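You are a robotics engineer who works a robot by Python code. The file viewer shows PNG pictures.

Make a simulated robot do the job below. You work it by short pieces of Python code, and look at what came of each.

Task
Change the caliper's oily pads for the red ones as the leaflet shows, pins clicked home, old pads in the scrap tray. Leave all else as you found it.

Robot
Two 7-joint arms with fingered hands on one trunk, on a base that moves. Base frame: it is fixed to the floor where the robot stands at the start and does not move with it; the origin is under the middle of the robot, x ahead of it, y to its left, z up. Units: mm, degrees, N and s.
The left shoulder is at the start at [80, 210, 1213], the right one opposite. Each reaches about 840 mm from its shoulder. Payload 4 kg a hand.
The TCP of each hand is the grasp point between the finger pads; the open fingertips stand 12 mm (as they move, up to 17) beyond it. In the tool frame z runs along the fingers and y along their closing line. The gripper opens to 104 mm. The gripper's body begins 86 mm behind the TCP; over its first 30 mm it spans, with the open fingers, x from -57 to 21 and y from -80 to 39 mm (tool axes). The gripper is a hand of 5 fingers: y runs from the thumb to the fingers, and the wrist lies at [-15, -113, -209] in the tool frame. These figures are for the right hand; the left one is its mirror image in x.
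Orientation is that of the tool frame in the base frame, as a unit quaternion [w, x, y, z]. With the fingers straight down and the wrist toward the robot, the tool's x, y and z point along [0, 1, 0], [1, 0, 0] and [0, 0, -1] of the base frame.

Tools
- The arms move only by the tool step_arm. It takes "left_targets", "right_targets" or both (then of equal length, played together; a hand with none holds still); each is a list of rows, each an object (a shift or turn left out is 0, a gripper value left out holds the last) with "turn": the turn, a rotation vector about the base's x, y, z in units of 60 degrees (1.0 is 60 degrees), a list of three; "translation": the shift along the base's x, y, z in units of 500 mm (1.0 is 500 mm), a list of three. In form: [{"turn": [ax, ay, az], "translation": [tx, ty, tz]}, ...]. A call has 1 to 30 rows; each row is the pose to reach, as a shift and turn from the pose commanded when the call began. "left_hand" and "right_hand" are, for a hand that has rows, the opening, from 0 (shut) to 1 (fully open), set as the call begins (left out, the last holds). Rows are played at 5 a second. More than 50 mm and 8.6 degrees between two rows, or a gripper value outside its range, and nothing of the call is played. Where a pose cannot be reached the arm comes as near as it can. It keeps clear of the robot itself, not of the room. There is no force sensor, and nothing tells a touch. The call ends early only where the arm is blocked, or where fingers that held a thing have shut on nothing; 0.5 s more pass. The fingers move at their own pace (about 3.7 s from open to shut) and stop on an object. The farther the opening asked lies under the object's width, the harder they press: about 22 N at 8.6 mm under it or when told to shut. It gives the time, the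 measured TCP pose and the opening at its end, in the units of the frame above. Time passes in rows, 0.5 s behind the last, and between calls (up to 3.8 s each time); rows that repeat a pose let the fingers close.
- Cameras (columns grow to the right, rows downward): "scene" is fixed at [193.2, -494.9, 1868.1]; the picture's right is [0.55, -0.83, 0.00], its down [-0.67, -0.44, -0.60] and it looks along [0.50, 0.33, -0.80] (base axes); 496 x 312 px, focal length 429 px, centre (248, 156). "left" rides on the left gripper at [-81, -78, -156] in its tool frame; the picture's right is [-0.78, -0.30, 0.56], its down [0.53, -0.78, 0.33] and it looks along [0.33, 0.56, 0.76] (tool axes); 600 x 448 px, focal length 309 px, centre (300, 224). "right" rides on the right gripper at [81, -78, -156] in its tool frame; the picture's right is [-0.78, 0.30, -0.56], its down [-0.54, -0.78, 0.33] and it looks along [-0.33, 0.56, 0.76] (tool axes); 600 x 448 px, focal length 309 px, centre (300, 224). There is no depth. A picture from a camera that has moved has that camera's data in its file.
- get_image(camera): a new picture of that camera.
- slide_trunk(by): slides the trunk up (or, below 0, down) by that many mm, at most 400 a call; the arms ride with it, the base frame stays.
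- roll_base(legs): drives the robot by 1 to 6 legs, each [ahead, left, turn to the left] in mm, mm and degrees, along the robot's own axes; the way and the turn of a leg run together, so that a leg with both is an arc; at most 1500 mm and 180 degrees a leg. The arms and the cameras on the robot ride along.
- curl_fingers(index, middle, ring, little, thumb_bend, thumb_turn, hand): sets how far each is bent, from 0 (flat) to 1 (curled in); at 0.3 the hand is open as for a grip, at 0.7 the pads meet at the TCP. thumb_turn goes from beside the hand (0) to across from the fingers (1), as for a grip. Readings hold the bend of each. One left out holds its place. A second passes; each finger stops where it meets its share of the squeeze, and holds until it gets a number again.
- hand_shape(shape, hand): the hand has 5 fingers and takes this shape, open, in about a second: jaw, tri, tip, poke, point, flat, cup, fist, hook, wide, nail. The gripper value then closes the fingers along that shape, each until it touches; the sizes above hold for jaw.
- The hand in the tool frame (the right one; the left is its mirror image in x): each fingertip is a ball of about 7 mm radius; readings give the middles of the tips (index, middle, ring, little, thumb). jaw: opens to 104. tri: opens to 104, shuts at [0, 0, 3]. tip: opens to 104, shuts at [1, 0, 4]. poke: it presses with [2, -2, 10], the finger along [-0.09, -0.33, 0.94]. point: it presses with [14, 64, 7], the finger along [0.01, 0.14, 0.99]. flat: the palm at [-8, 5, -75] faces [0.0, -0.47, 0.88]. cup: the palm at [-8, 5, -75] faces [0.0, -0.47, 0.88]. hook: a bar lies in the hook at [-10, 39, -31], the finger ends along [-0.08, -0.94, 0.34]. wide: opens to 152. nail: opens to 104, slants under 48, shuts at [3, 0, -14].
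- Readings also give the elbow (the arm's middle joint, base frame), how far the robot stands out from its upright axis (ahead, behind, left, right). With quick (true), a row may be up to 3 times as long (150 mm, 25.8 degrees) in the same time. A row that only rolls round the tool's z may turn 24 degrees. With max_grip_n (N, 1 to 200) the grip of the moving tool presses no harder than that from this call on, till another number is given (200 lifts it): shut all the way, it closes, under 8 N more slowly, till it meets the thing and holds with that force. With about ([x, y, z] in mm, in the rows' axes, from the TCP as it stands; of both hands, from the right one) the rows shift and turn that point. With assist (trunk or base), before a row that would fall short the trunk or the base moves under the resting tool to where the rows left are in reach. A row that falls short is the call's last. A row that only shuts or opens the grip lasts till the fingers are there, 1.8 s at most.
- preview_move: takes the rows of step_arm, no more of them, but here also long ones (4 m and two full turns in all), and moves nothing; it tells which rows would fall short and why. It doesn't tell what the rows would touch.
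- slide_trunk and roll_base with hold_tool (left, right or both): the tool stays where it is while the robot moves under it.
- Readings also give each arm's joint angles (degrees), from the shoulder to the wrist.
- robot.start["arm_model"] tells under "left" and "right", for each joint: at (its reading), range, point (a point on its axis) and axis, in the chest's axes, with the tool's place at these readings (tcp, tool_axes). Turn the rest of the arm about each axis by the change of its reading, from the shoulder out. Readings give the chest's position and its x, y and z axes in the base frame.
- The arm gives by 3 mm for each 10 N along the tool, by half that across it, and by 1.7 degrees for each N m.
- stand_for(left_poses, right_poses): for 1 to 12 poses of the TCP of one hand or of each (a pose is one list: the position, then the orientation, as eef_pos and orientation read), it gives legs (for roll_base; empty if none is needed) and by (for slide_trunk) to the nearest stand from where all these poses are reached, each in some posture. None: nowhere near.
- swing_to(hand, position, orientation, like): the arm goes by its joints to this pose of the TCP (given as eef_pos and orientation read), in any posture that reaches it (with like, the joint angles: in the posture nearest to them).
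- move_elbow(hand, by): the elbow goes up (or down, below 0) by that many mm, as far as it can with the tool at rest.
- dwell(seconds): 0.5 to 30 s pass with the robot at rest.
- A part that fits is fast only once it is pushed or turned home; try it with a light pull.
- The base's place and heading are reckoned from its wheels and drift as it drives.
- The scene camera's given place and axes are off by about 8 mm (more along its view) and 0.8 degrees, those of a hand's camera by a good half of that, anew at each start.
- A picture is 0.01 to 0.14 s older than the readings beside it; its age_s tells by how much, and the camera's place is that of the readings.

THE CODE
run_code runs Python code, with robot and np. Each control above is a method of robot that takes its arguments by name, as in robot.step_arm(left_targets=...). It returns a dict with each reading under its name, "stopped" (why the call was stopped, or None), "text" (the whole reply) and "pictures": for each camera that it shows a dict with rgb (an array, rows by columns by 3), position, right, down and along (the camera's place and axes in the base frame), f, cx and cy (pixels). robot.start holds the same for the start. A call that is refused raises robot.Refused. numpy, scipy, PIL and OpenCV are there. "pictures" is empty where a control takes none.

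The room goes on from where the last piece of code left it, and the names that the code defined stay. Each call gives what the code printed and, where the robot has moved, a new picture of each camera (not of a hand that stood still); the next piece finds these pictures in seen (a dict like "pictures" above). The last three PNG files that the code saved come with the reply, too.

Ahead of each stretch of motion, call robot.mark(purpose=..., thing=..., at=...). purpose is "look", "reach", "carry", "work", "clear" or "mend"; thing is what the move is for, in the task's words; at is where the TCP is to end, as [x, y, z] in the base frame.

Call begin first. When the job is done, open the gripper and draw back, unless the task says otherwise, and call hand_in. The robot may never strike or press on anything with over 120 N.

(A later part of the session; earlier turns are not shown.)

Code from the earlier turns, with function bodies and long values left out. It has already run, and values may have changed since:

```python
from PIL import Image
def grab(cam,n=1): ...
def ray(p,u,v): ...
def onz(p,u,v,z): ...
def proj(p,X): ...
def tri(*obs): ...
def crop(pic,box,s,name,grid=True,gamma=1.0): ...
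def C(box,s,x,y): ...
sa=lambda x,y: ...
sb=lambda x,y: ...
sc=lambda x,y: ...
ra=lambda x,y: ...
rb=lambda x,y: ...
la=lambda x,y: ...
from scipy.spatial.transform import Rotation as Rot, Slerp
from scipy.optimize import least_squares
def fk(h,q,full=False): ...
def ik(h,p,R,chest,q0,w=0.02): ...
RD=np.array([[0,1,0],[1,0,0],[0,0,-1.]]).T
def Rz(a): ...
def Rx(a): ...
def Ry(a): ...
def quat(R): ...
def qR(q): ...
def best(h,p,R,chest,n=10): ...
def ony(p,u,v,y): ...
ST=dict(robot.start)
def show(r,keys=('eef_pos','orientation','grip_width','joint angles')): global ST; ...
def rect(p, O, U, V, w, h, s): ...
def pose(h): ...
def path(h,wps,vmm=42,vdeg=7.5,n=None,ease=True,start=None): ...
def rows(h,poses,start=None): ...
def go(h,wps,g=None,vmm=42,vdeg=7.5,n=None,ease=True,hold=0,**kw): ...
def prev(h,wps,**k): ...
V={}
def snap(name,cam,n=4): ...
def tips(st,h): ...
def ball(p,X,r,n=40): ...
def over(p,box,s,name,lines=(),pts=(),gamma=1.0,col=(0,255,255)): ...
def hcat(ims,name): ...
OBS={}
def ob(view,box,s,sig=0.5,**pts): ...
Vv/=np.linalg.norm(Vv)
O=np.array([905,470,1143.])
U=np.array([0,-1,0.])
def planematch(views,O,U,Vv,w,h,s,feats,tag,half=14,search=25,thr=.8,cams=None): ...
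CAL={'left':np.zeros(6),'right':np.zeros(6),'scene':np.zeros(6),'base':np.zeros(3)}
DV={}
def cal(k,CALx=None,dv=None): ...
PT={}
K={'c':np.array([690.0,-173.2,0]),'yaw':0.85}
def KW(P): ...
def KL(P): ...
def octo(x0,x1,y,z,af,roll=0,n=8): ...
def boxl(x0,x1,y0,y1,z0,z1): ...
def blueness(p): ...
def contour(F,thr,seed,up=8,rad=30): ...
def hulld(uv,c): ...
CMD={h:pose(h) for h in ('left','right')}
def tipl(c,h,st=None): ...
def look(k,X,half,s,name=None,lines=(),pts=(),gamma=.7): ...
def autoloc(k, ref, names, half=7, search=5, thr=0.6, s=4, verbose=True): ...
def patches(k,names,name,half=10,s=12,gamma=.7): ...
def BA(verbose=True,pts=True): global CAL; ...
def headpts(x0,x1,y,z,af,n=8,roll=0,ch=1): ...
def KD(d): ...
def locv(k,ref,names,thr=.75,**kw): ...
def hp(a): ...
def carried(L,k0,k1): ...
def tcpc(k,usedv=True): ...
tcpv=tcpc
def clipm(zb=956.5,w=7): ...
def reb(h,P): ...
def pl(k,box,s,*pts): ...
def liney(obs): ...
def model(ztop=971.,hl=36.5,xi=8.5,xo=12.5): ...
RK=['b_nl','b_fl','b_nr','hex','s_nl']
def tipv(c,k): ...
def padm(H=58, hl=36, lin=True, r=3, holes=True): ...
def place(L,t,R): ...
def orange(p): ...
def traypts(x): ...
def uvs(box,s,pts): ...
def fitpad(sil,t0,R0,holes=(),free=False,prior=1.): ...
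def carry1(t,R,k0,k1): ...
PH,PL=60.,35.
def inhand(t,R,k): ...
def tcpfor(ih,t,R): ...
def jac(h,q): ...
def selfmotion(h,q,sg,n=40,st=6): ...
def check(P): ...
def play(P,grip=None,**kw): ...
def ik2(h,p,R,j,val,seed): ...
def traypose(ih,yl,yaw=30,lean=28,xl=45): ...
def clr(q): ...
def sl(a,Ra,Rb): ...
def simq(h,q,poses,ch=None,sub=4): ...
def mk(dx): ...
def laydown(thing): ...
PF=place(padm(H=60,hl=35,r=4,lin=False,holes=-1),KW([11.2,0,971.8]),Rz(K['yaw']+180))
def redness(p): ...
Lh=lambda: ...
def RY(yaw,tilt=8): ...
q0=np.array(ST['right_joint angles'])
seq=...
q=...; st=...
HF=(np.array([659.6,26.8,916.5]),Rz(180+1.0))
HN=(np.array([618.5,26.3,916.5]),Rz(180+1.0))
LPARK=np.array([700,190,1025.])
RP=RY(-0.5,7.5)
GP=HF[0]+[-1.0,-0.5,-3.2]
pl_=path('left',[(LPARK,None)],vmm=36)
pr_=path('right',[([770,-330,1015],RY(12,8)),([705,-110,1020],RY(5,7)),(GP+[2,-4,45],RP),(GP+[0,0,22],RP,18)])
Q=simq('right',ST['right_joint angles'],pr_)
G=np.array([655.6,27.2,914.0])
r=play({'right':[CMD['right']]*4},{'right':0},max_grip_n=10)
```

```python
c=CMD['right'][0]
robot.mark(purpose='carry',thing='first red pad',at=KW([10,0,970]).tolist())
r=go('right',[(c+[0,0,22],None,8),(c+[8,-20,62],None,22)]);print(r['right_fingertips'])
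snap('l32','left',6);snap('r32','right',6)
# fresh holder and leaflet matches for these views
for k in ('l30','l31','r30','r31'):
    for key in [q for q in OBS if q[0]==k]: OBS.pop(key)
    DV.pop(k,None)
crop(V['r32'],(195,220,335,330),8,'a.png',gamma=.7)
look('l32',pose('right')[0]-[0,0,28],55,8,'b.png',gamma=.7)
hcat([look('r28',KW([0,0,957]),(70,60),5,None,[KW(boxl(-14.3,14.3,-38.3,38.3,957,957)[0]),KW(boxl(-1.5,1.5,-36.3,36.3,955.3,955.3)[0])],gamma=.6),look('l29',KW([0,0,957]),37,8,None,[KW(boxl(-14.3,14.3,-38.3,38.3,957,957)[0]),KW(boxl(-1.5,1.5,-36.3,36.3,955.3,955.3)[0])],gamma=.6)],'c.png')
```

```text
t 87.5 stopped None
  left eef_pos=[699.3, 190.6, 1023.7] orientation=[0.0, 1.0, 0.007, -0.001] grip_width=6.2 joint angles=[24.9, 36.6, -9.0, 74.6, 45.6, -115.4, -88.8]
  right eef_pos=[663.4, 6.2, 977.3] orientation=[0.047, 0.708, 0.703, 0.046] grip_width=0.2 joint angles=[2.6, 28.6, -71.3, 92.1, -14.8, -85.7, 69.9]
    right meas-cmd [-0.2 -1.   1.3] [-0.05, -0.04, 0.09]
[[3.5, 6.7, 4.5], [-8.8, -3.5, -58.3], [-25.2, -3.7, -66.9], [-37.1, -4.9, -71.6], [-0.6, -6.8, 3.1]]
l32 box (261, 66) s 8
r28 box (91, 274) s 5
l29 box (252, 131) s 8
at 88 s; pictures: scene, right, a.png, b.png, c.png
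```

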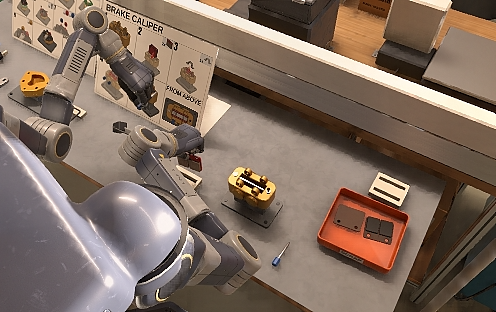

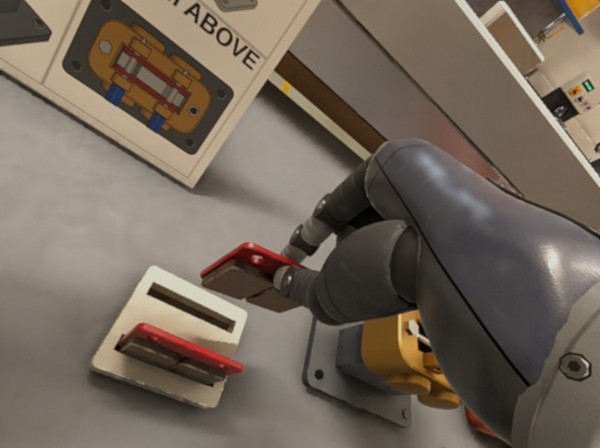

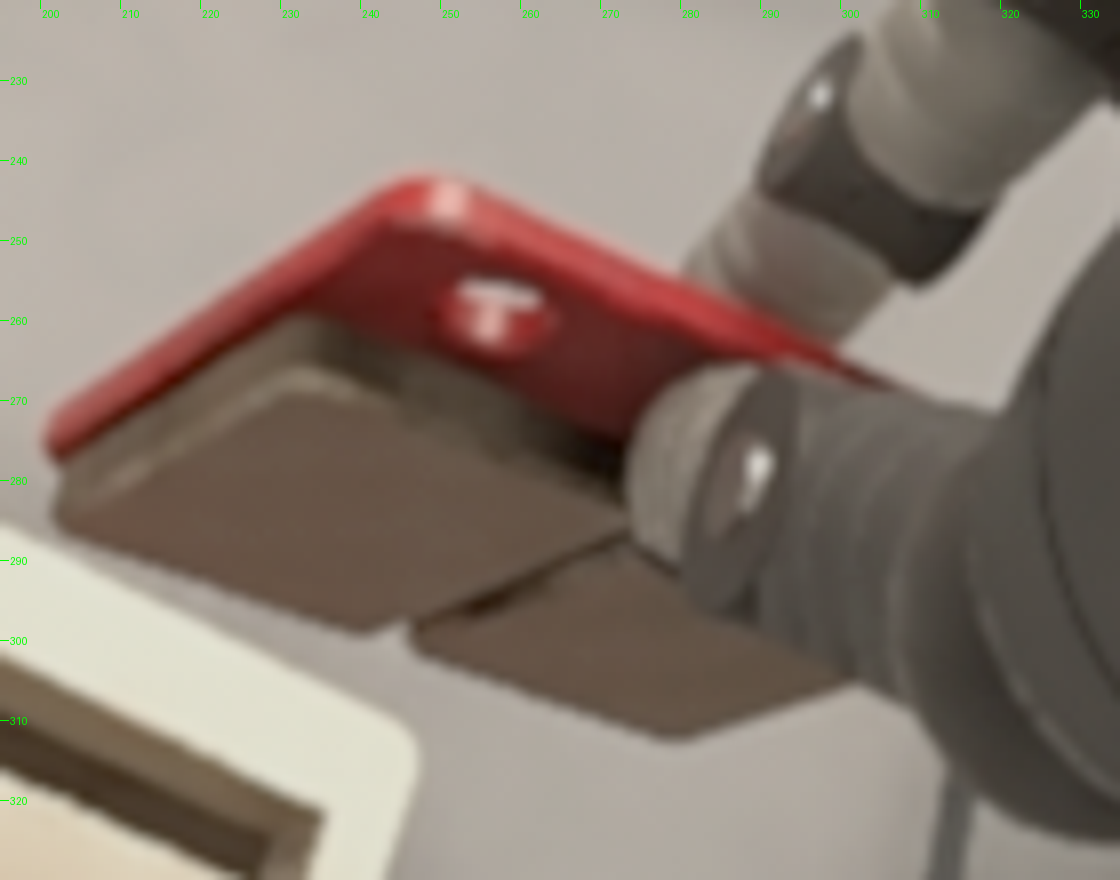

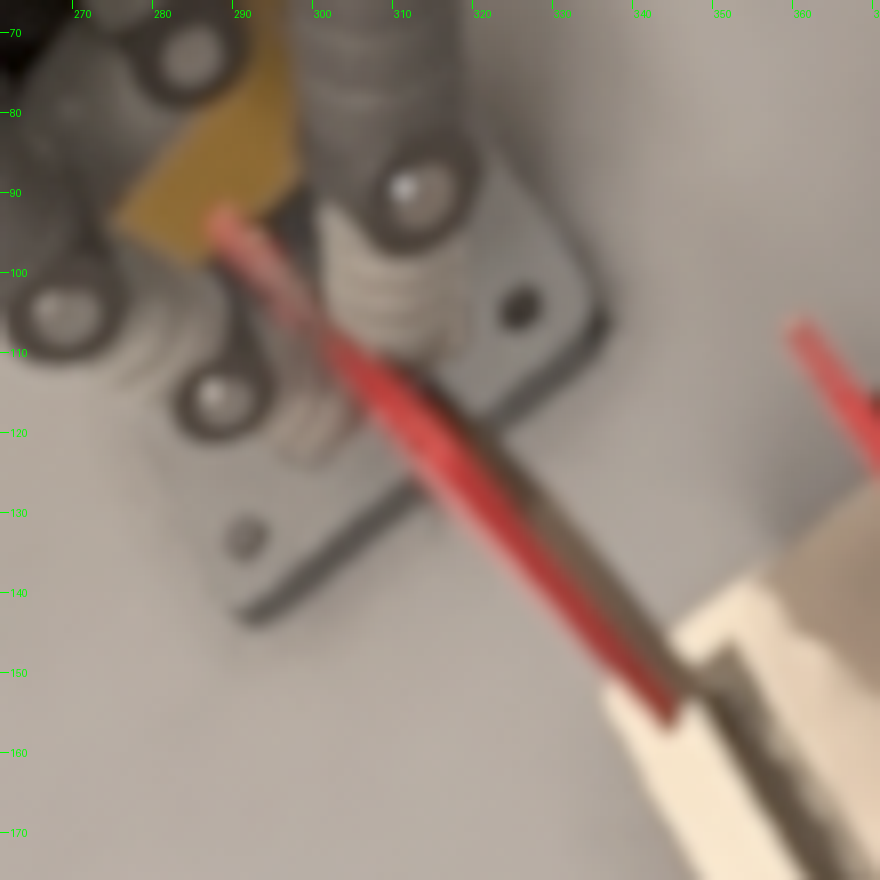

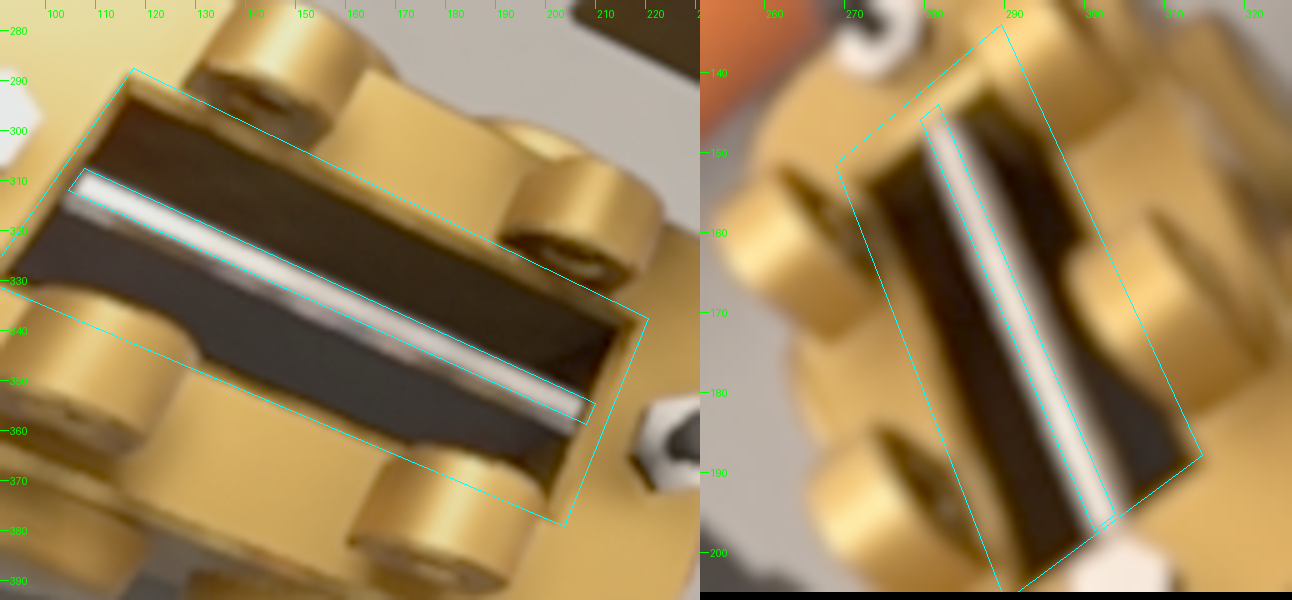

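```python
def solveloc(k,verbose=True):
    o=[(n,PT[n],OBS[(v,n)]) for (v,n) in OBS if v==k and n in PT];X=np.array([a[1] for a in o]);uv=np.array([a[2][:2] for a in o])
    s=least_squares(lambda d:np.r_[(proj(cal(k,CAL,d),X)-uv).ravel()/.3,d/([.7]*3+[.13]*3)],np.zeros(6),loss='cauchy',f_scale=3)
    DV[k]=s.x;print(k,'loc',[(a[0],(.3*e).round(1).tolist()) for a,e in zip(o,s.fun[:-6].reshape(-1,2))],s.x.round(2).tolist())
ob('l32',(261,66),8,b_nl=(521,308),b_fl=(246,539));autoloc('l32','l12',['h_nl','h_fl'],thr=.7);solveloc('l32')
autoloc('r32','r27',['b_nl','b_nr'],thr=.7);autoloc('r32','l12',['h_nl','h_fl','h_fr'],thr=.8);solveloc('r32')
LIN=[33.,58.,17.,8.]
def linm(p=None):
    hl,zb,zt,x=p if p is not None else LIN
    f=lambda x,d:np.array([[x,-hl+d+1,-zt-d],[x,hl-d-1,-zt-d],[x,hl-d,-zt-d-1],[x,hl-d,-zb+d+1],[x,hl-d-1,-zb+d],[x,-hl+d+1,-zb+d],[x,-hl+d,-zb+d+1],[x,-hl+d,-zt-d-1],[x,-hl+d+1,-zt-d]])
    return [f(2,0),f(x-.8,0),f(x,.8)]
def fullpad(hs=-1):return padm(H=PH,hl=PL,r=4,lin=False,holes=hs)+linm()[2:]
def fitpad2(sil,lsil,t0,R0,pts=(),free=False,sg=(3,3,3,8,8,15),top=None):
    def un(x):return t0+x[:3],Rot.from_rotvec(np.radians(x[3:6])).as_matrix()@R0
    def f(x):
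        t,R=un(x);P=np.vstack(place(padm(H=PH+x[6]*free,hl=PL,lin=False,holes=False,r=4),t,R));Q=np.vstack(place(linm(np.array(LIN)+free*np.r_[x[7:9],0,x[9]]),t,R));o=[]
        for k,uv in sil:o.append(hulld(proj(cal(k),P),uv)/.4)
        for k,uv in lsil:o.append(hulld(proj(cal(k),Q),uv)/.4)
        for k,P_,uv in pts:o.append((proj(cal(k),R@np.array(P_,float)+t)-uv)/.5)
        return np.concatenate(o+[x/np.r_[sg,2,1,2,.5]])
    s=least_squares(f,np.zeros(10),loss='soft_l1',f_scale=2);sd=np.sqrt(np.diag(np.linalg.inv(s.jac.T@s.jac)))
    print('fit',s.x,'sd',sd,'rms px %.2f'%(.4*np.sqrt((s.fun[:-10]**2).mean())));return un(s.x)+(s.x,)
t0=tcpv('r32')[0]+[0.3,0,2.5]
b=(195,220)
tp,Rp,xx=fitpad2([('r32',uvs(b,8,[(100,373),(200,306),(320,224),(425,174),(540,215),(660,262),(880,378),(42,440)])),('l32',uvs((261,66),8,[(215,205),(330,375),(470,530),(580,642),(672,728)]))],
  [('r32',uvs(b,8,[(52,510),(150,561),(300,615),(480,675),(620,726),(680,742),(760,717),(840,688)])),('l32',uvs((261,66),8,[(540,478),(630,584)]))],t0,Rz(191),
  pts=[('r32',(2,-23,-7.3),uvs(b,8,(495,318)))],free=True,sg=(2,2,1.5,8,8,15))
print(tp-tcpv('r32')[0])
L=place(fullpad(),tp,Rp);X=tcpv('r32')[0]-[0,0,28]
hcat([look('r32',X,(70,55),5,None,L,gamma=.6),look('l32',X,45,6,None,L,gamma=.6)],'a.png')
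```

```text
l32 [('h_nl', 0.91, [-0.75, 2.25]), ('h_fl', 0.73, [-5.0, -1.75])]
l32 loc [('b_nl', [0.4, 0.1]), ('b_fl', [0.4, 0.1]), ('h_nl', [-0.4, -0.5]), ('h_fl', [-2.0, 4.2])] [0.68, -1.59, -0.05, 0.0, -0.03, -0.03]
r32 [('b_nl', 0.87, [-1.5, -1.0]), ('b_nr', 0.8, [-2.5, 0.5])]
r32 [('h_nl', 0.96, [-2.5, -1.5]), ('h_fl', 0.61, [-5.0, -5.0]), ('h_fr', 0.15, [-3.25, -0.5])]
r32 loc [('b_nl', [-0.4, 0.7]), ('b_nr', [0.5, -0.2]), ('h_nl', [-0.0, -0.4])] [1.44, 1.42, 0.49, 0.0, -0.19, -0.09]
fit [-0.5 -0.5  0.3  3.3 -0.9 -1.1  1.4 -0.6  2.  -0.6] sd [0.5 0.3 0.6 0.4 0.5 0.3 0.8 0.3 1.  0.2] rms px 0.46
[-0.2 -0.5  2.8]
r32 box (199, 226) s 5
l32 box (271, 79) s 6
at 88 s; pictures: a.png
```

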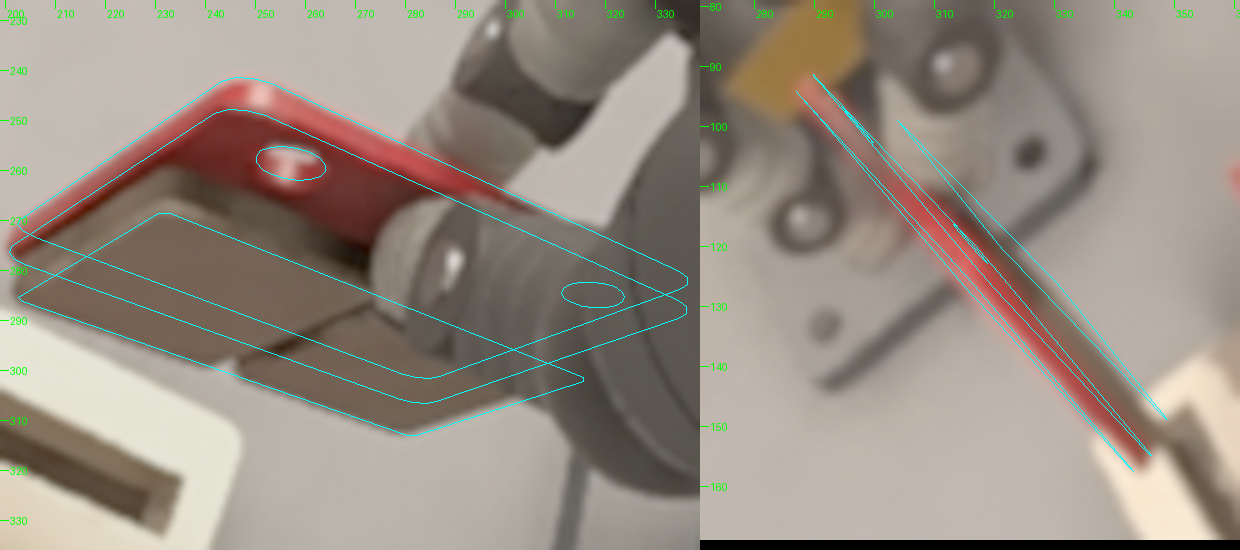

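```python
PH=61.;LIN=[32.5,59.6,17.,7.5]
IH=inhand(tp,Rp,'r32')
T,Rt=tcpfor(IH,KW([9.8,0,1039]),Rz(180+K['yaw']));eo=np.array([2.0,-0.3,0.5])
print(KL(T),Rot.from_matrix(Rt@RD.T).as_euler('xyz',degrees=True))
R_=CMD['right'][1]
W=[([680,-65,1037],sl(.45,R_,Rt),30),(T-eo,Rt,28)]
Q=simq('right',ST['right_joint angles'],path('right',W+[(T-[0,0,70],None)]));print(Q.round()[::2])
r=go('right',W);print(r['right_fingertips'])
snap('l33','left',8);snap('r33','right',6)
autoloc('l33','l32',['b_nl','b_fl','h_nl'],thr=.7);autoloc('l33','l29',['hex'],thr=.7);solveloc('l33')
autoloc('r33','r26',['b_nl','b_fl','b_nr','hex'],thr=.7);solveloc('r33')
def padnow(k,ih):
    t,R=tcpv(k);return t+R@ih[0],R@ih[1]
SL=[KW(boxl(-14.3,14.3,-38.3,38.3,957,957)[0]),KW(boxl(-1.5,1.5,-36.3,36.3,955.3,955.3)[0])]
tq,Rq=padnow('r33',IH);L=place(fullpad(),tq,Rq)
def rep(t,R):print('top',KL(t),'bottom ends',KL([t+R@[0,s*33,-PH] for s in (1,-1)]).round(1).tolist())
rep(tq,Rq)
over(cal('r33'),(185,220,325,335),8,'a.png',L+SL,gamma=.7)
look('l33',KW([5,0,990]),50,9,'b.png',L+SL,gamma=.7)
```

```text
[  10.     0.3 1036.1] [-3.3 -6.7 -9.1]
[[  3.  29. -71.  93. -14. -87.  69.   0.]
 [  9.  30. -69. 101. -11. -93.  63.   0.]
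 [ 18.  28. -70. 106. -11. -93.  57.   0.]
 [ 33.  24. -72. 110. -11. -89.  47.   0.]
 [ 38.  22. -73. 109. -12. -87.  45.   0.]
 [ 47.  13. -79. 102. -19. -74.  44.   0.]]
t 90.2 stopped None
  left eef_pos=[699.3, 187.8, 1023.9] orientation=[-0.001, 1.0, 0.007, -0.001] grip_width=6.2 joint angles=[24.8, 36.5, -9.0, 74.7, 45.6, -115.3, -88.8]
  right eef_pos=[697.7, -171.4, 1035.6] orientation=[0.065, 0.761, 0.646, 0.015] grip_width=0.2 joint angles=[38.0, 23.8, -73.7, 110.6, -11.2, -89.1, 45.9]
    right meas-cmd [-0.   1.1 -0. ] [-0.2, -0.07, -0.05]
[[2.0, 6.2, 3.6], [-8.8, -3.5, -58.3], [-25.2, -3.7, -66.9], [-37.1, -4.9, -71.6], [0.8, -6.5, 3.3]]
l33 [('b_nl', 0.99, [1.0, -1.0]), ('b_fl', 0.99, [1.25, -0.5]), ('h_nl', 1.0, [-0.0, 1.25])]
l33 [('hex', 0.74, [-0.0, 0.25])]
l33 loc [('b_nl', [0.6, 0.2]), ('b_fl', [0.5, -0.0]), ('h_nl', [-0.5, -0.3]), ('hex', [-0.3, 0.0])] [0.2, -0.98, -0.24, 0.03, 0.09, -0.01]
r33 [('b_nl', 0.97, [-1.25, 0.75]), ('b_fl', 0.86, [-1.5, 1.25]), ('b_nr', 0.85, [-1.5, 2.25]), ('hex', 0.98, [-1.25, 1.75])]
r33 loc [('b_nl', [-0.8, -0.2]), ('b_fl', [-0.1, 0.0]), ('b_nr', [0.4, -0.2]), ('hex', [0.5, 0.2])] [0.31, -1.02, 1.16, -0.03, -0.14, 0.03]
top [   9.5   -0.1 1039.7] bottom ends [[9.8, -33.3, 978.8], [9.8, 32.7, 978.6]]
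l33 box (187, -13) s 9
at 90 s; pictures: scene, right, a.png, b.png
```

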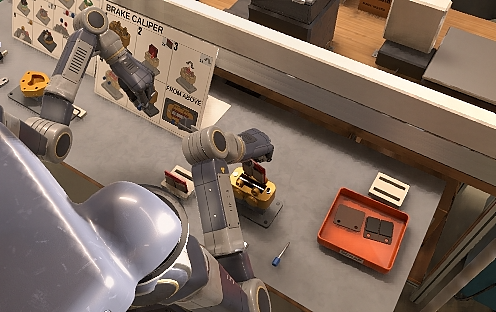

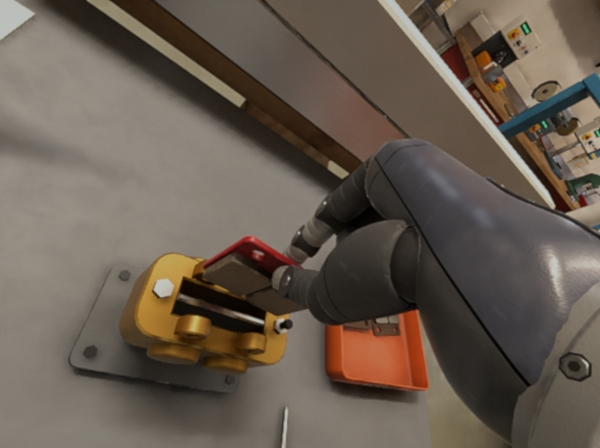

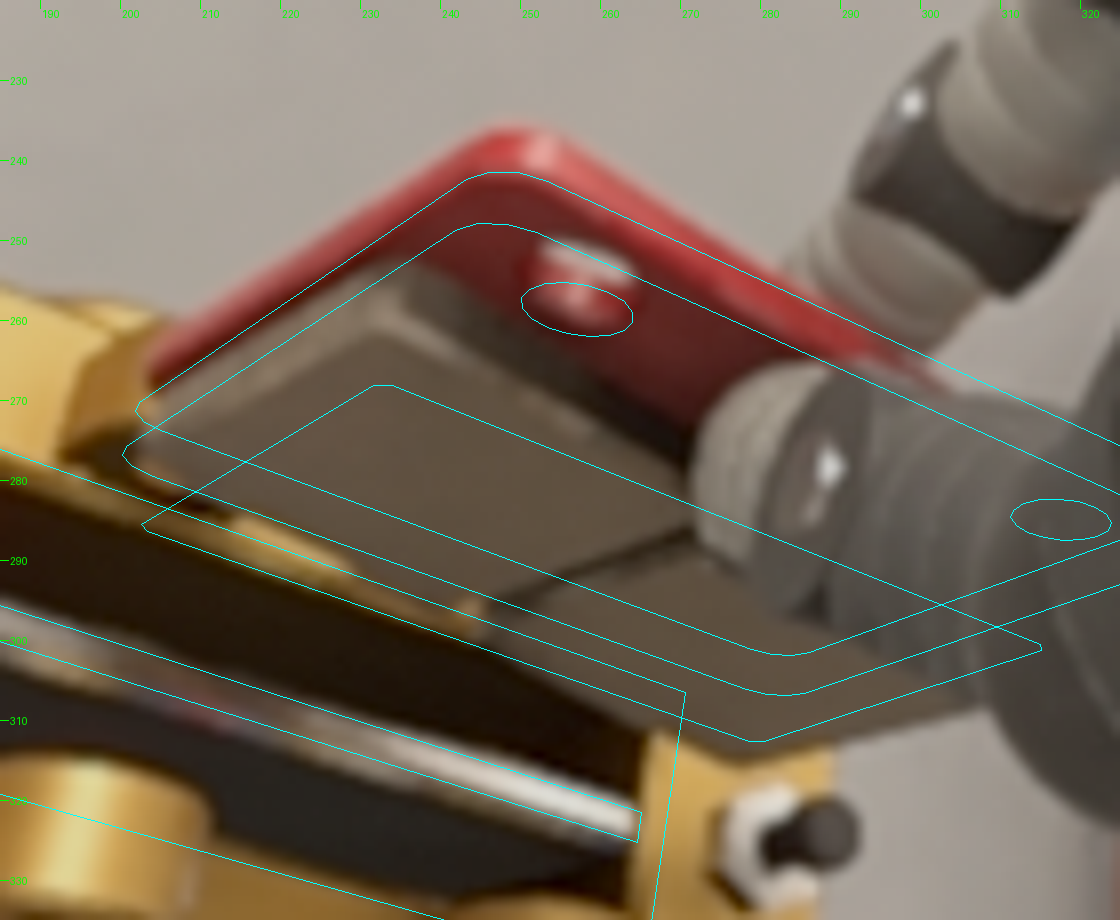

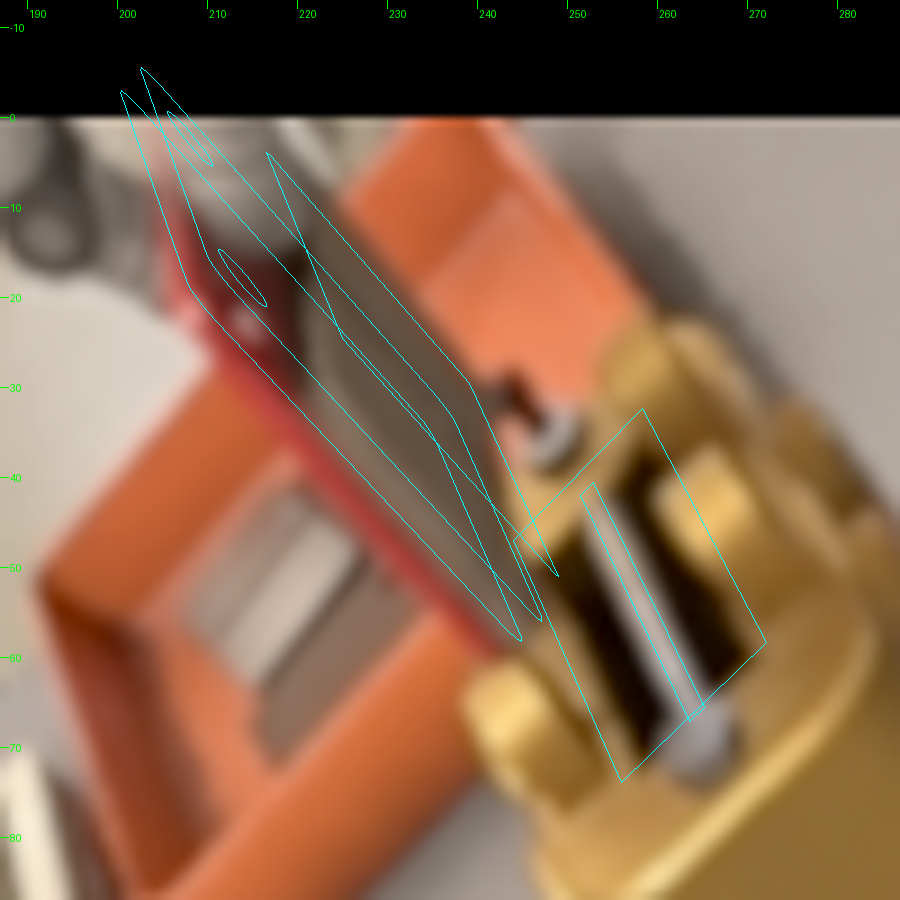

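```python
b=(185,220)
tp,Rp,xx=fitpad2([('r33',uvs(b,8,[(200,303),(300,237),(400,172),(510,125),(620,178),(700,225),(770,265),(930,372),(143,362)])),('l33',uvs((187,-13),9,[(165,290),(260,420),(340,505),(450,620)]))],
  [('r33',uvs(b,8,[(133,455),(200,505),(340,578),(560,690),(650,730),(745,764),(880,735),(970,713)])),('l33',uvs((187,-13),9,[(390,265),(470,365),(510,460)]))],tq,Rq,
  pts=[('r33',(2,-23,-7.3),uvs(b,8,(578,275)))],sg=(1,1,.8,8,8,15))
rep(tp,Rp)
L=place(fullpad(),tp,Rp);X=tcpv('r33')[0]-[0,0,28]
hcat([look('r33',X,(70,55),5,None,L+SL,gamma=.6),look('l33',X-[0,0,20],40,7,None,L+SL,gamma=.6)],'a.png')
a=[grab('right')['rgb'].astype(float) for i in range(2)];print(np.abs(a[0]-a[1])[230:320,200:300].mean(), np.abs(a[0]-seen['right']['rgb'])[230:320,200:300].mean())
```

```text
fit [-0.5  0.6 -0.2  0.9 -1.1 -7.4  0.   0.   0.   0. ] sd [0.3 0.3 0.4 0.4 0.3 0.3 2.  1.  2.  0.5] rms px 0.48
top [   9.1    0.5 1039.5] bottom ends [[6.3, -31.6, 978.1], [14.8, 33.8, 978.9]]
r33 box (197, 224) s 5
l33 box (195, 0) s 7
5.351555555555556 4.226444444444445
at 90 s; pictures: a.png
```

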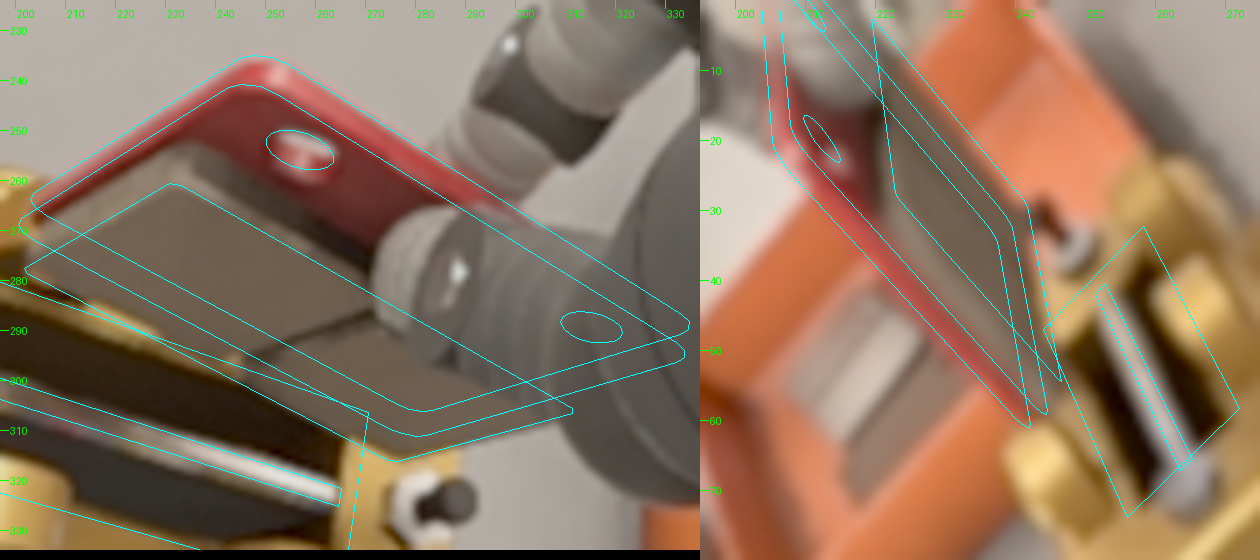

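```python
def padmove(k,tp,Rp,tgt,Rtgt,gain=1.):
    t,R=tcpv(k);dR=Rot.from_rotvec(gain*Rot.from_matrix(Rtgt@Rp.T).as_rotvec()).as_matrix()
    c,Rc=V[k]['cmd'];return c+(tgt+dR@(t-tp))-t,dR@Rc
T,Rt=padmove('r33',tp,Rp,KW([8.6,0,1024]),Rz(180+K['yaw']))
r=go('right',[(T+[-0.5,0,13],Rt,3),(T,Rt,4)],vdeg=1.6);print(r['right_fingertips'])
IH=inhand(tp,Rp,'r33')
def both(n,lref,rref,lpts=('b_nl','b_fl','h_nl','hex'),rpts=('b_nl','b_fl','b_nr','hex')):
    l,r_='l%d'%n,'r%d'%n;snap(l,'left',8);snap(r_,'right',6)
    autoloc(l,lref,lpts,thr=.8,verbose=False);solveloc(l);autoloc(r_,rref,rpts,thr=.8,verbose=False);solveloc(r_)
both(34,'l33','r33')
tq,Rq=padnow('r34',IH);L=place(fullpad(),tq,Rq);rep(tq,Rq)
over(cal('r34'),(185,220,325,335),8,'a.png',L+SL,gamma=.7)
over(cal('l34'),(195,0,285,90),9,'b.png',L+SL,gamma=.7)
```

```text
t 92.4 stopped None
  left eef_pos=[699.7, 187.7, 1024.1] orientation=[-0.001, 1.0, 0.007, -0.001] grip_width=6.3 joint angles=[24.8, 36.5, -9.0, 74.6, 45.6, -115.3, -88.8]
  right eef_pos=[697.0, -172.2, 1021.0] orientation=[0.062, 0.716, 0.695, 0.008] grip_width=0.2 joint angles=[44.7, 21.4, -76.8, 110.1, -7.6, -82.3, 36.7]
    right meas-cmd [-0.2  0.8  0.9] [-0.16, -0.29, 0.11]
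[[2.0, 6.2, 3.6], [-8.8, -3.5, -58.3], [-25.2, -3.7, -66.9], [-37.1, -4.9, -71.6], [0.8, -6.5, 3.3]]
l34 loc [('b_nl', [0.6, 0.1]), ('b_fl', [0.5, 0.1]), ('h_nl', [-0.6, -0.1]), ('hex', [-0.3, -0.1])] [0.26, -0.72, -0.13, 0.02, 0.04, -0.05]
r34 loc [('b_nl', [-0.6, -0.5]), ('b_fl', [-0.1, 0.2]), ('b_nr', [0.4, -0.2]), ('hex', [0.3, 0.3])] [0.4, -0.09, 0.44, 0.09, -0.11, 0.08]
top [   8.9    0.3 1024.5] bottom ends [[9.1, -32.5, 963.5], [8.9, 33.5, 963.6]]
at 92 s; pictures: scene, right, a.png, b.png
```

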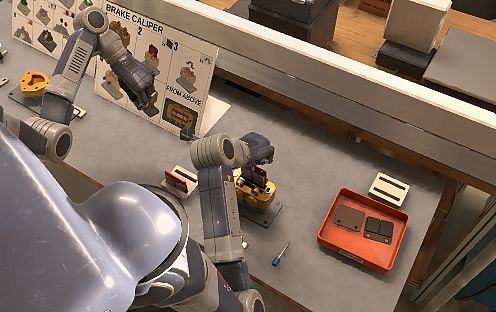

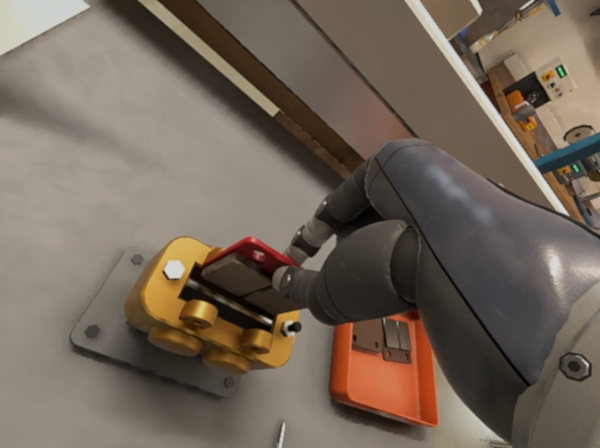

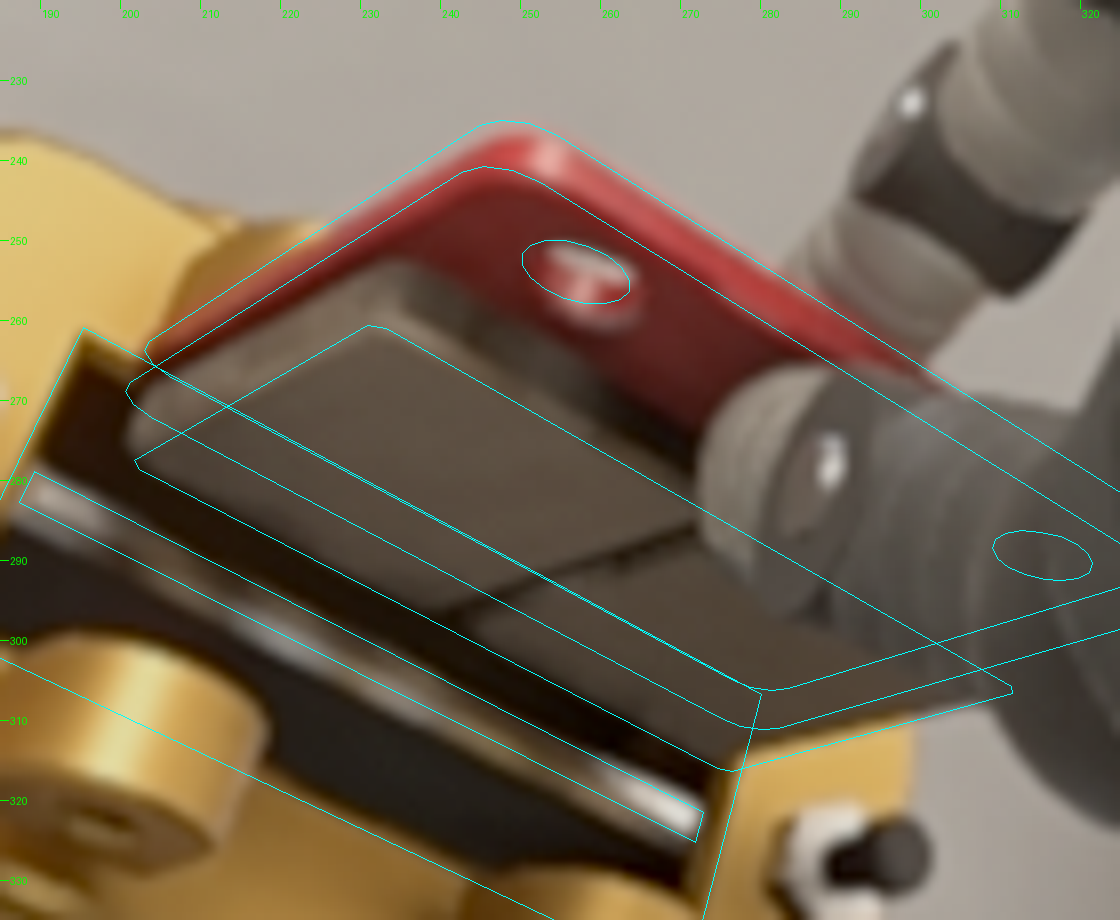

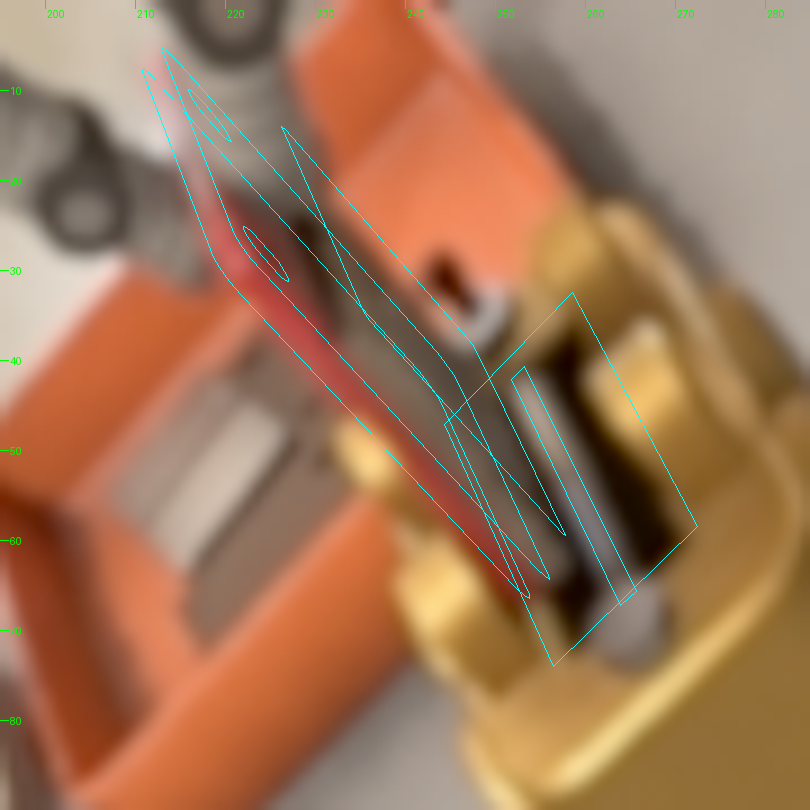

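```python
c=CMD['right'][0]
r=go('right',[(c+KD([1.3,-.2,-3]),None,3),(c+KD([1.3,-.2,-16]),None,3.5)],ease=False);print(r['right_fingertips'])
both(35,'l34','r34')
tq,Rq=padnow('r35',IH);L=place(fullpad(),tq,Rq);rep(tq,Rq)
over(cal('r35'),(185,220,325,335),7,'a.png',L[:4]+SL,gamma=.7)
over(cal('l35'),(195,0,285,90),8,'b.png',L[:4]+SL,gamma=.7)
```

```text
t 93.7 stopped None
  left eef_pos=[699.6, 187.7, 1024.1] orientation=[-0.001, 1.0, 0.007, -0.001] grip_width=6.2 joint angles=[24.8, 36.5, -9.0, 74.6, 45.6, -115.3, -88.8]
  right eef_pos=[698.3, -173.7, 1004.1] orientation=[0.062, 0.716, 0.695, 0.008] grip_width=0.2 joint angles=[47.4, 18.9, -78.6, 108.2, -9.4, -78.8, 35.8]
    right meas-cmd [-0.2 -0.5 -0. ] [-0.16, -0.29, 0.11]
[[2.0, 6.2, 3.6], [-8.8, -3.5, -58.3], [-25.2, -3.7, -66.9], [-37.1, -4.9, -71.6], [0.8, -6.5, 3.3]]
l35 loc [('b_nl', [0.7, 0.2]), ('b_fl', [0.5, 0.1]), ('h_nl', [-0.6, -0.2]), ('hex', [-0.3, -0.1])] [0.24, -0.85, -0.12, 0.01, 0.04, -0.05]
r35 loc [('b_nl', [-0.7, -0.4]), ('b_fl', [-0.2, 0.1]), ('b_nr', [0.3, -0.2]), ('hex', [0.7, 0.3])] [1.08, -1.16, 1.31, 0.03, -0.27, 0.04]
top [   9.6   -0.2 1008.2] bottom ends [[10.0, -33.1, 947.2], [9.8, 32.9, 947.2]]
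at 94 s; pictures: scene, right, a.png, b.png
```

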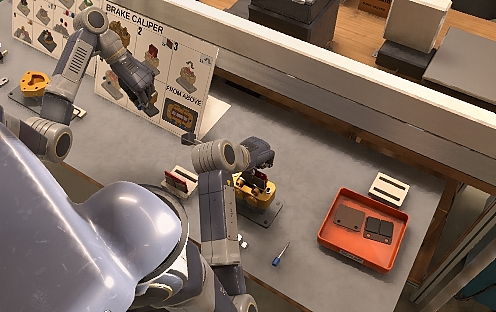

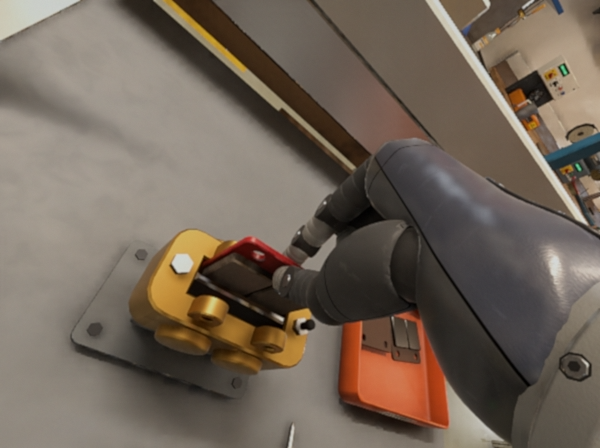

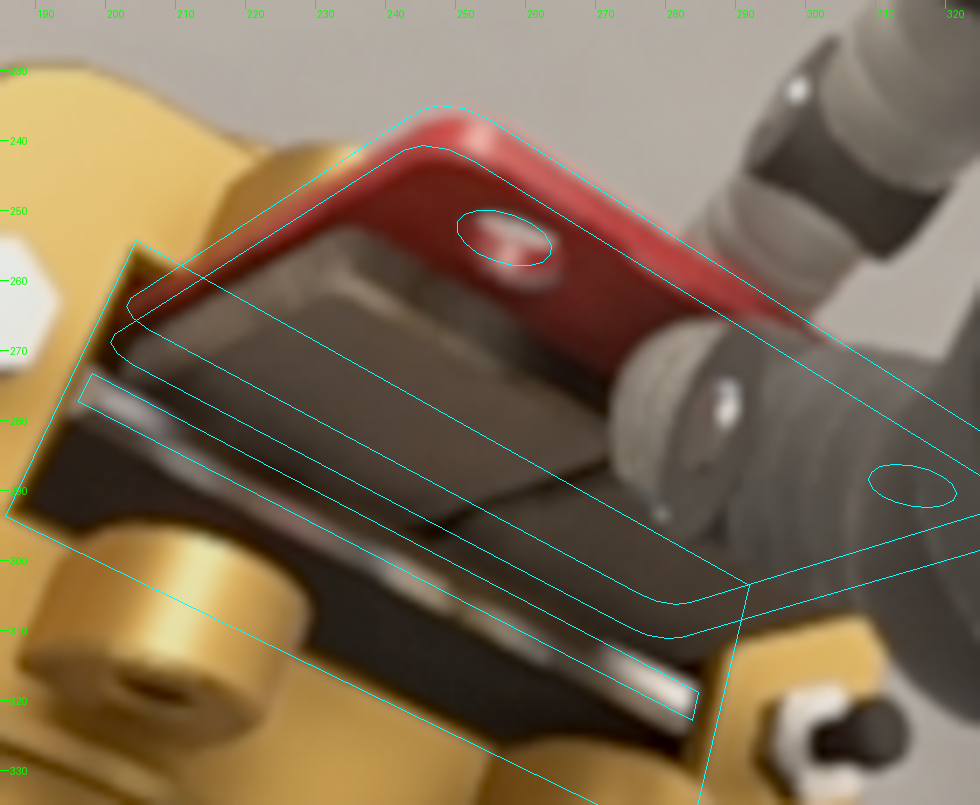

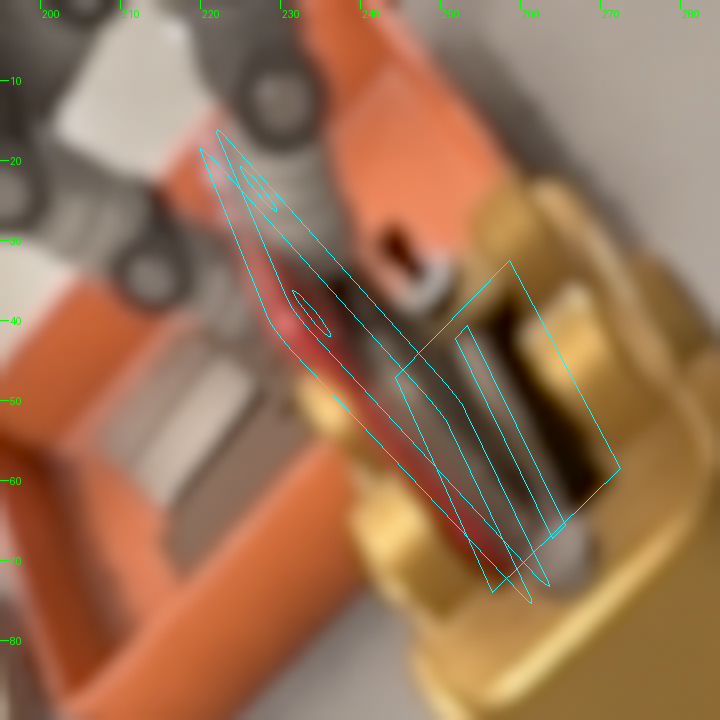

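```python
c=CMD['right'][0]
r=go('right',[(c+KD([0.5,0,-30]),None,7),(c+KD([0.9,0,-36.5]),None,3.5)]);print(r['right_fingertips'])
both(36,'l35','r35')
tq,Rq=padnow('r36',IH);L=place(fullpad(),tq,Rq);rep(tq,Rq)
hcat([look('r36',KW([8,12,962]),45,7,None,PF+SL,gamma=.6),look('r27',KW([8,12,962]),45,7,None,PF+SL,gamma=.6)],'a.png')
over(cal('l36'),(205,15,290,95),8,'b.png',PF+SL,gamma=.7)
```

```text
t 95.4 stopped None
  left eef_pos=[699.6, 187.9, 1024.2] orientation=[-0.001, 1.0, 0.007, -0.001] grip_width=6.2 joint angles=[24.8, 36.6, -9.0, 74.6, 45.6, -115.3, -88.8]
  right eef_pos=[700.4, -172.0, 969.5] orientation=[0.062, 0.716, 0.695, 0.009] grip_width=0.2 joint angles=[53.8, 14.4, -84.0, 103.6, -13.0, -71.4, 35.3]
    right meas-cmd [1.  1.1 1.9] [-0.08, -0.37, 0.11]
[[2.0, 6.2, 3.6], [-8.8, -3.5, -58.3], [-25.2, -3.7, -66.9], [-37.1, -4.9, -71.6], [0.8, -6.5, 3.3]]
l36 loc [('b_nl', [0.5, 0.2]), ('b_fl', [0.3, 0.1]), ('h_nl', [-0.8, -0.2]), ('hex', [-0.0, -0.2])] [0.12, -0.97, -0.22, 0.04, 0.01, -0.09]
r36 loc [('b_nl', [-0.9, -0.4]), ('b_fl', [-0.1, 0.1]), ('b_nr', [0.5, -0.2]), ('hex', [0.4, 0.3])] [0.86, -0.52, 1.71, 0.05, -0.28, 0.1]
top [ 10.8   0.4 972.9] bottom ends [[11.4, -32.3, 911.8], [11.1, 33.7, 912.0]]
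r36 box (223, 221) s 7
r27 box (224, 219) s 7
at 95 s; pictures: scene, right, a.png, b.png
```

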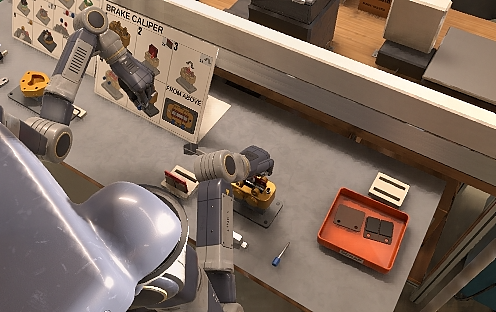

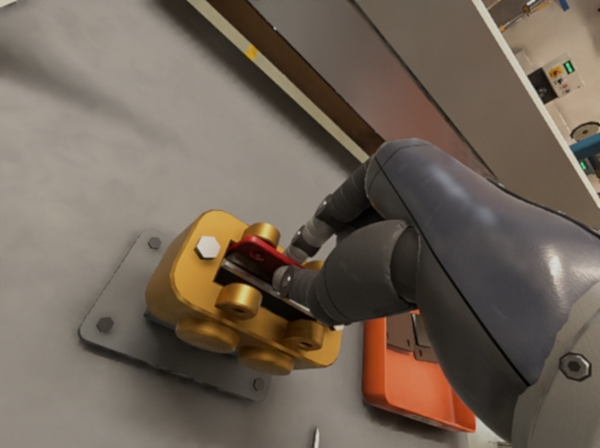

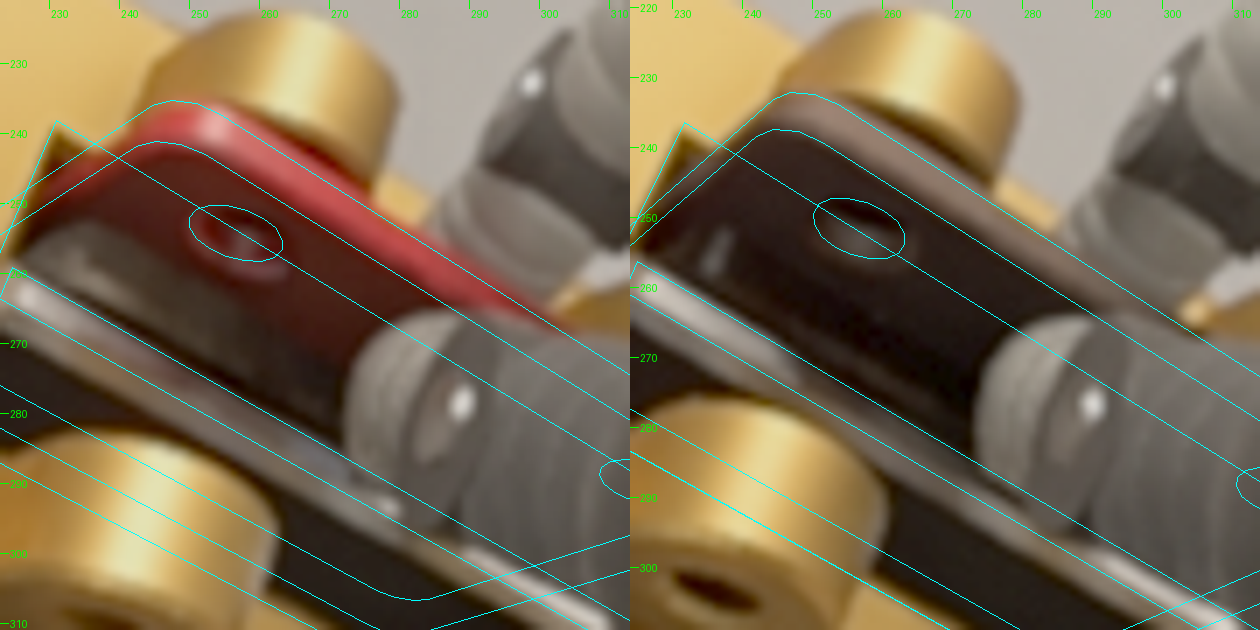

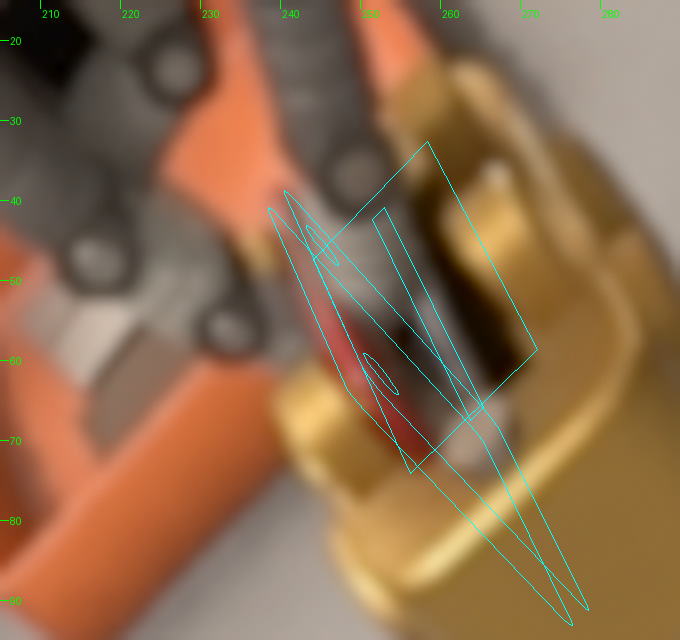

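```python
c=CMD['right'][0]
robot.mark(purpose='clear',thing='first red pad',at=(c+[0,0,30]).tolist())
r=play({'right':[CMD['right']]*3+path('right',[(c+[0,0,30],None,13)])},{'right':14})
snap('r37','right');autoloc('r37','r36',RK[:4],thr=.8,verbose=False);solveloc('r37')
look('r37',KW([5,5,962]),55,8,'a.png',PF[:2]+SL,gamma=.6)
R180=Rx(6)@RY(178.5,6.5)
GN=HN[0]+[1.0,0.5,-2.6]
W=[([672,-105,1010],RY(85,5)),([632,0,972],Rx(5)@RY(160,6)),(GN+[0,0,24],R180,20)]
Q=simq('right',ST['right_joint angles'],path('right',W+[(GN,None,8)]));print(Q.round()[::4],Q[-1].round())
print(check({'right':path('right',W+[(GN-[-3,-2,3],None,8)],vdeg=8)}),len(path('right',W,vdeg=8)))
```

```text
t 98.1 stopped None
  left eef_pos=[699.6, 187.8, 1024.2] orientation=[-0.001, 1.0, 0.007, -0.001] grip_width=6.2 joint angles=[24.8, 36.6, -9.0, 74.6, 45.6, -115.3, -88.8]
  right eef_pos=[698.8, -172.9, 997.9] orientation=[0.061, 0.716, 0.695, 0.009] grip_width=13.9 joint angles=[47.9, 18.3, -79.3, 107.3, -10.0, -77.6, 36.0]
    right meas-cmd [-0.6  0.2  0.3] [0.01, -0.29, 0.11]
r37 loc [('b_nl', [-1.1, -0.4]), ('b_fl', [-0.1, 0.1]), ('b_nr', [0.3, -0.1]), ('hex', [0.6, 0.2])] [1.26, -0.84, 1.92, 0.04, -0.28, 0.03]
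r37 box (195, 232) s 8
[[  49.   19.  -80.  107.   -7.  -76.   33.    0.]
 [  59.   27.  -84.  108.   23.  -67.    4.    0.]
 [  54.   40.  -82.   99.   56.  -64.  -25.    0.]
 [  42.   48.  -78.   86.   81.  -71.  -56.    0.]
 [  26.   53.  -74.   71.   94.  -81.  -82.    0.]
 [   6.   59.  -74.   52.  100.  -92. -108.    0.]
 [ -19.   63.  -76.   24.  100. -100. -139.    0.]
 [ -24.   63.  -76.   14.  100.  -99. -146.    0.]] [ -24.   63.  -76.   14.  100.  -99. -146.    0.]
right hand would fall short: row 24, 25, 26, 27, 28 (row 24: the arm would meet the other arm; short by 4.0 mm and 81.0 degrees; another posture of the arm reaches the last pose; with assist the robot looks for a place from which the rows are in reach)
right fingertips at the last pose, as now bent (base frame): [[608.0, 28.0, 908.0], [632.0, 32.0, 957.0], [637.0, 47.0, 967.0], [639.0, 58.0, 975.0], [637.0, 29.0, 906.0]]
False 25
at 98 s; pictures: scene, right, a.png
```

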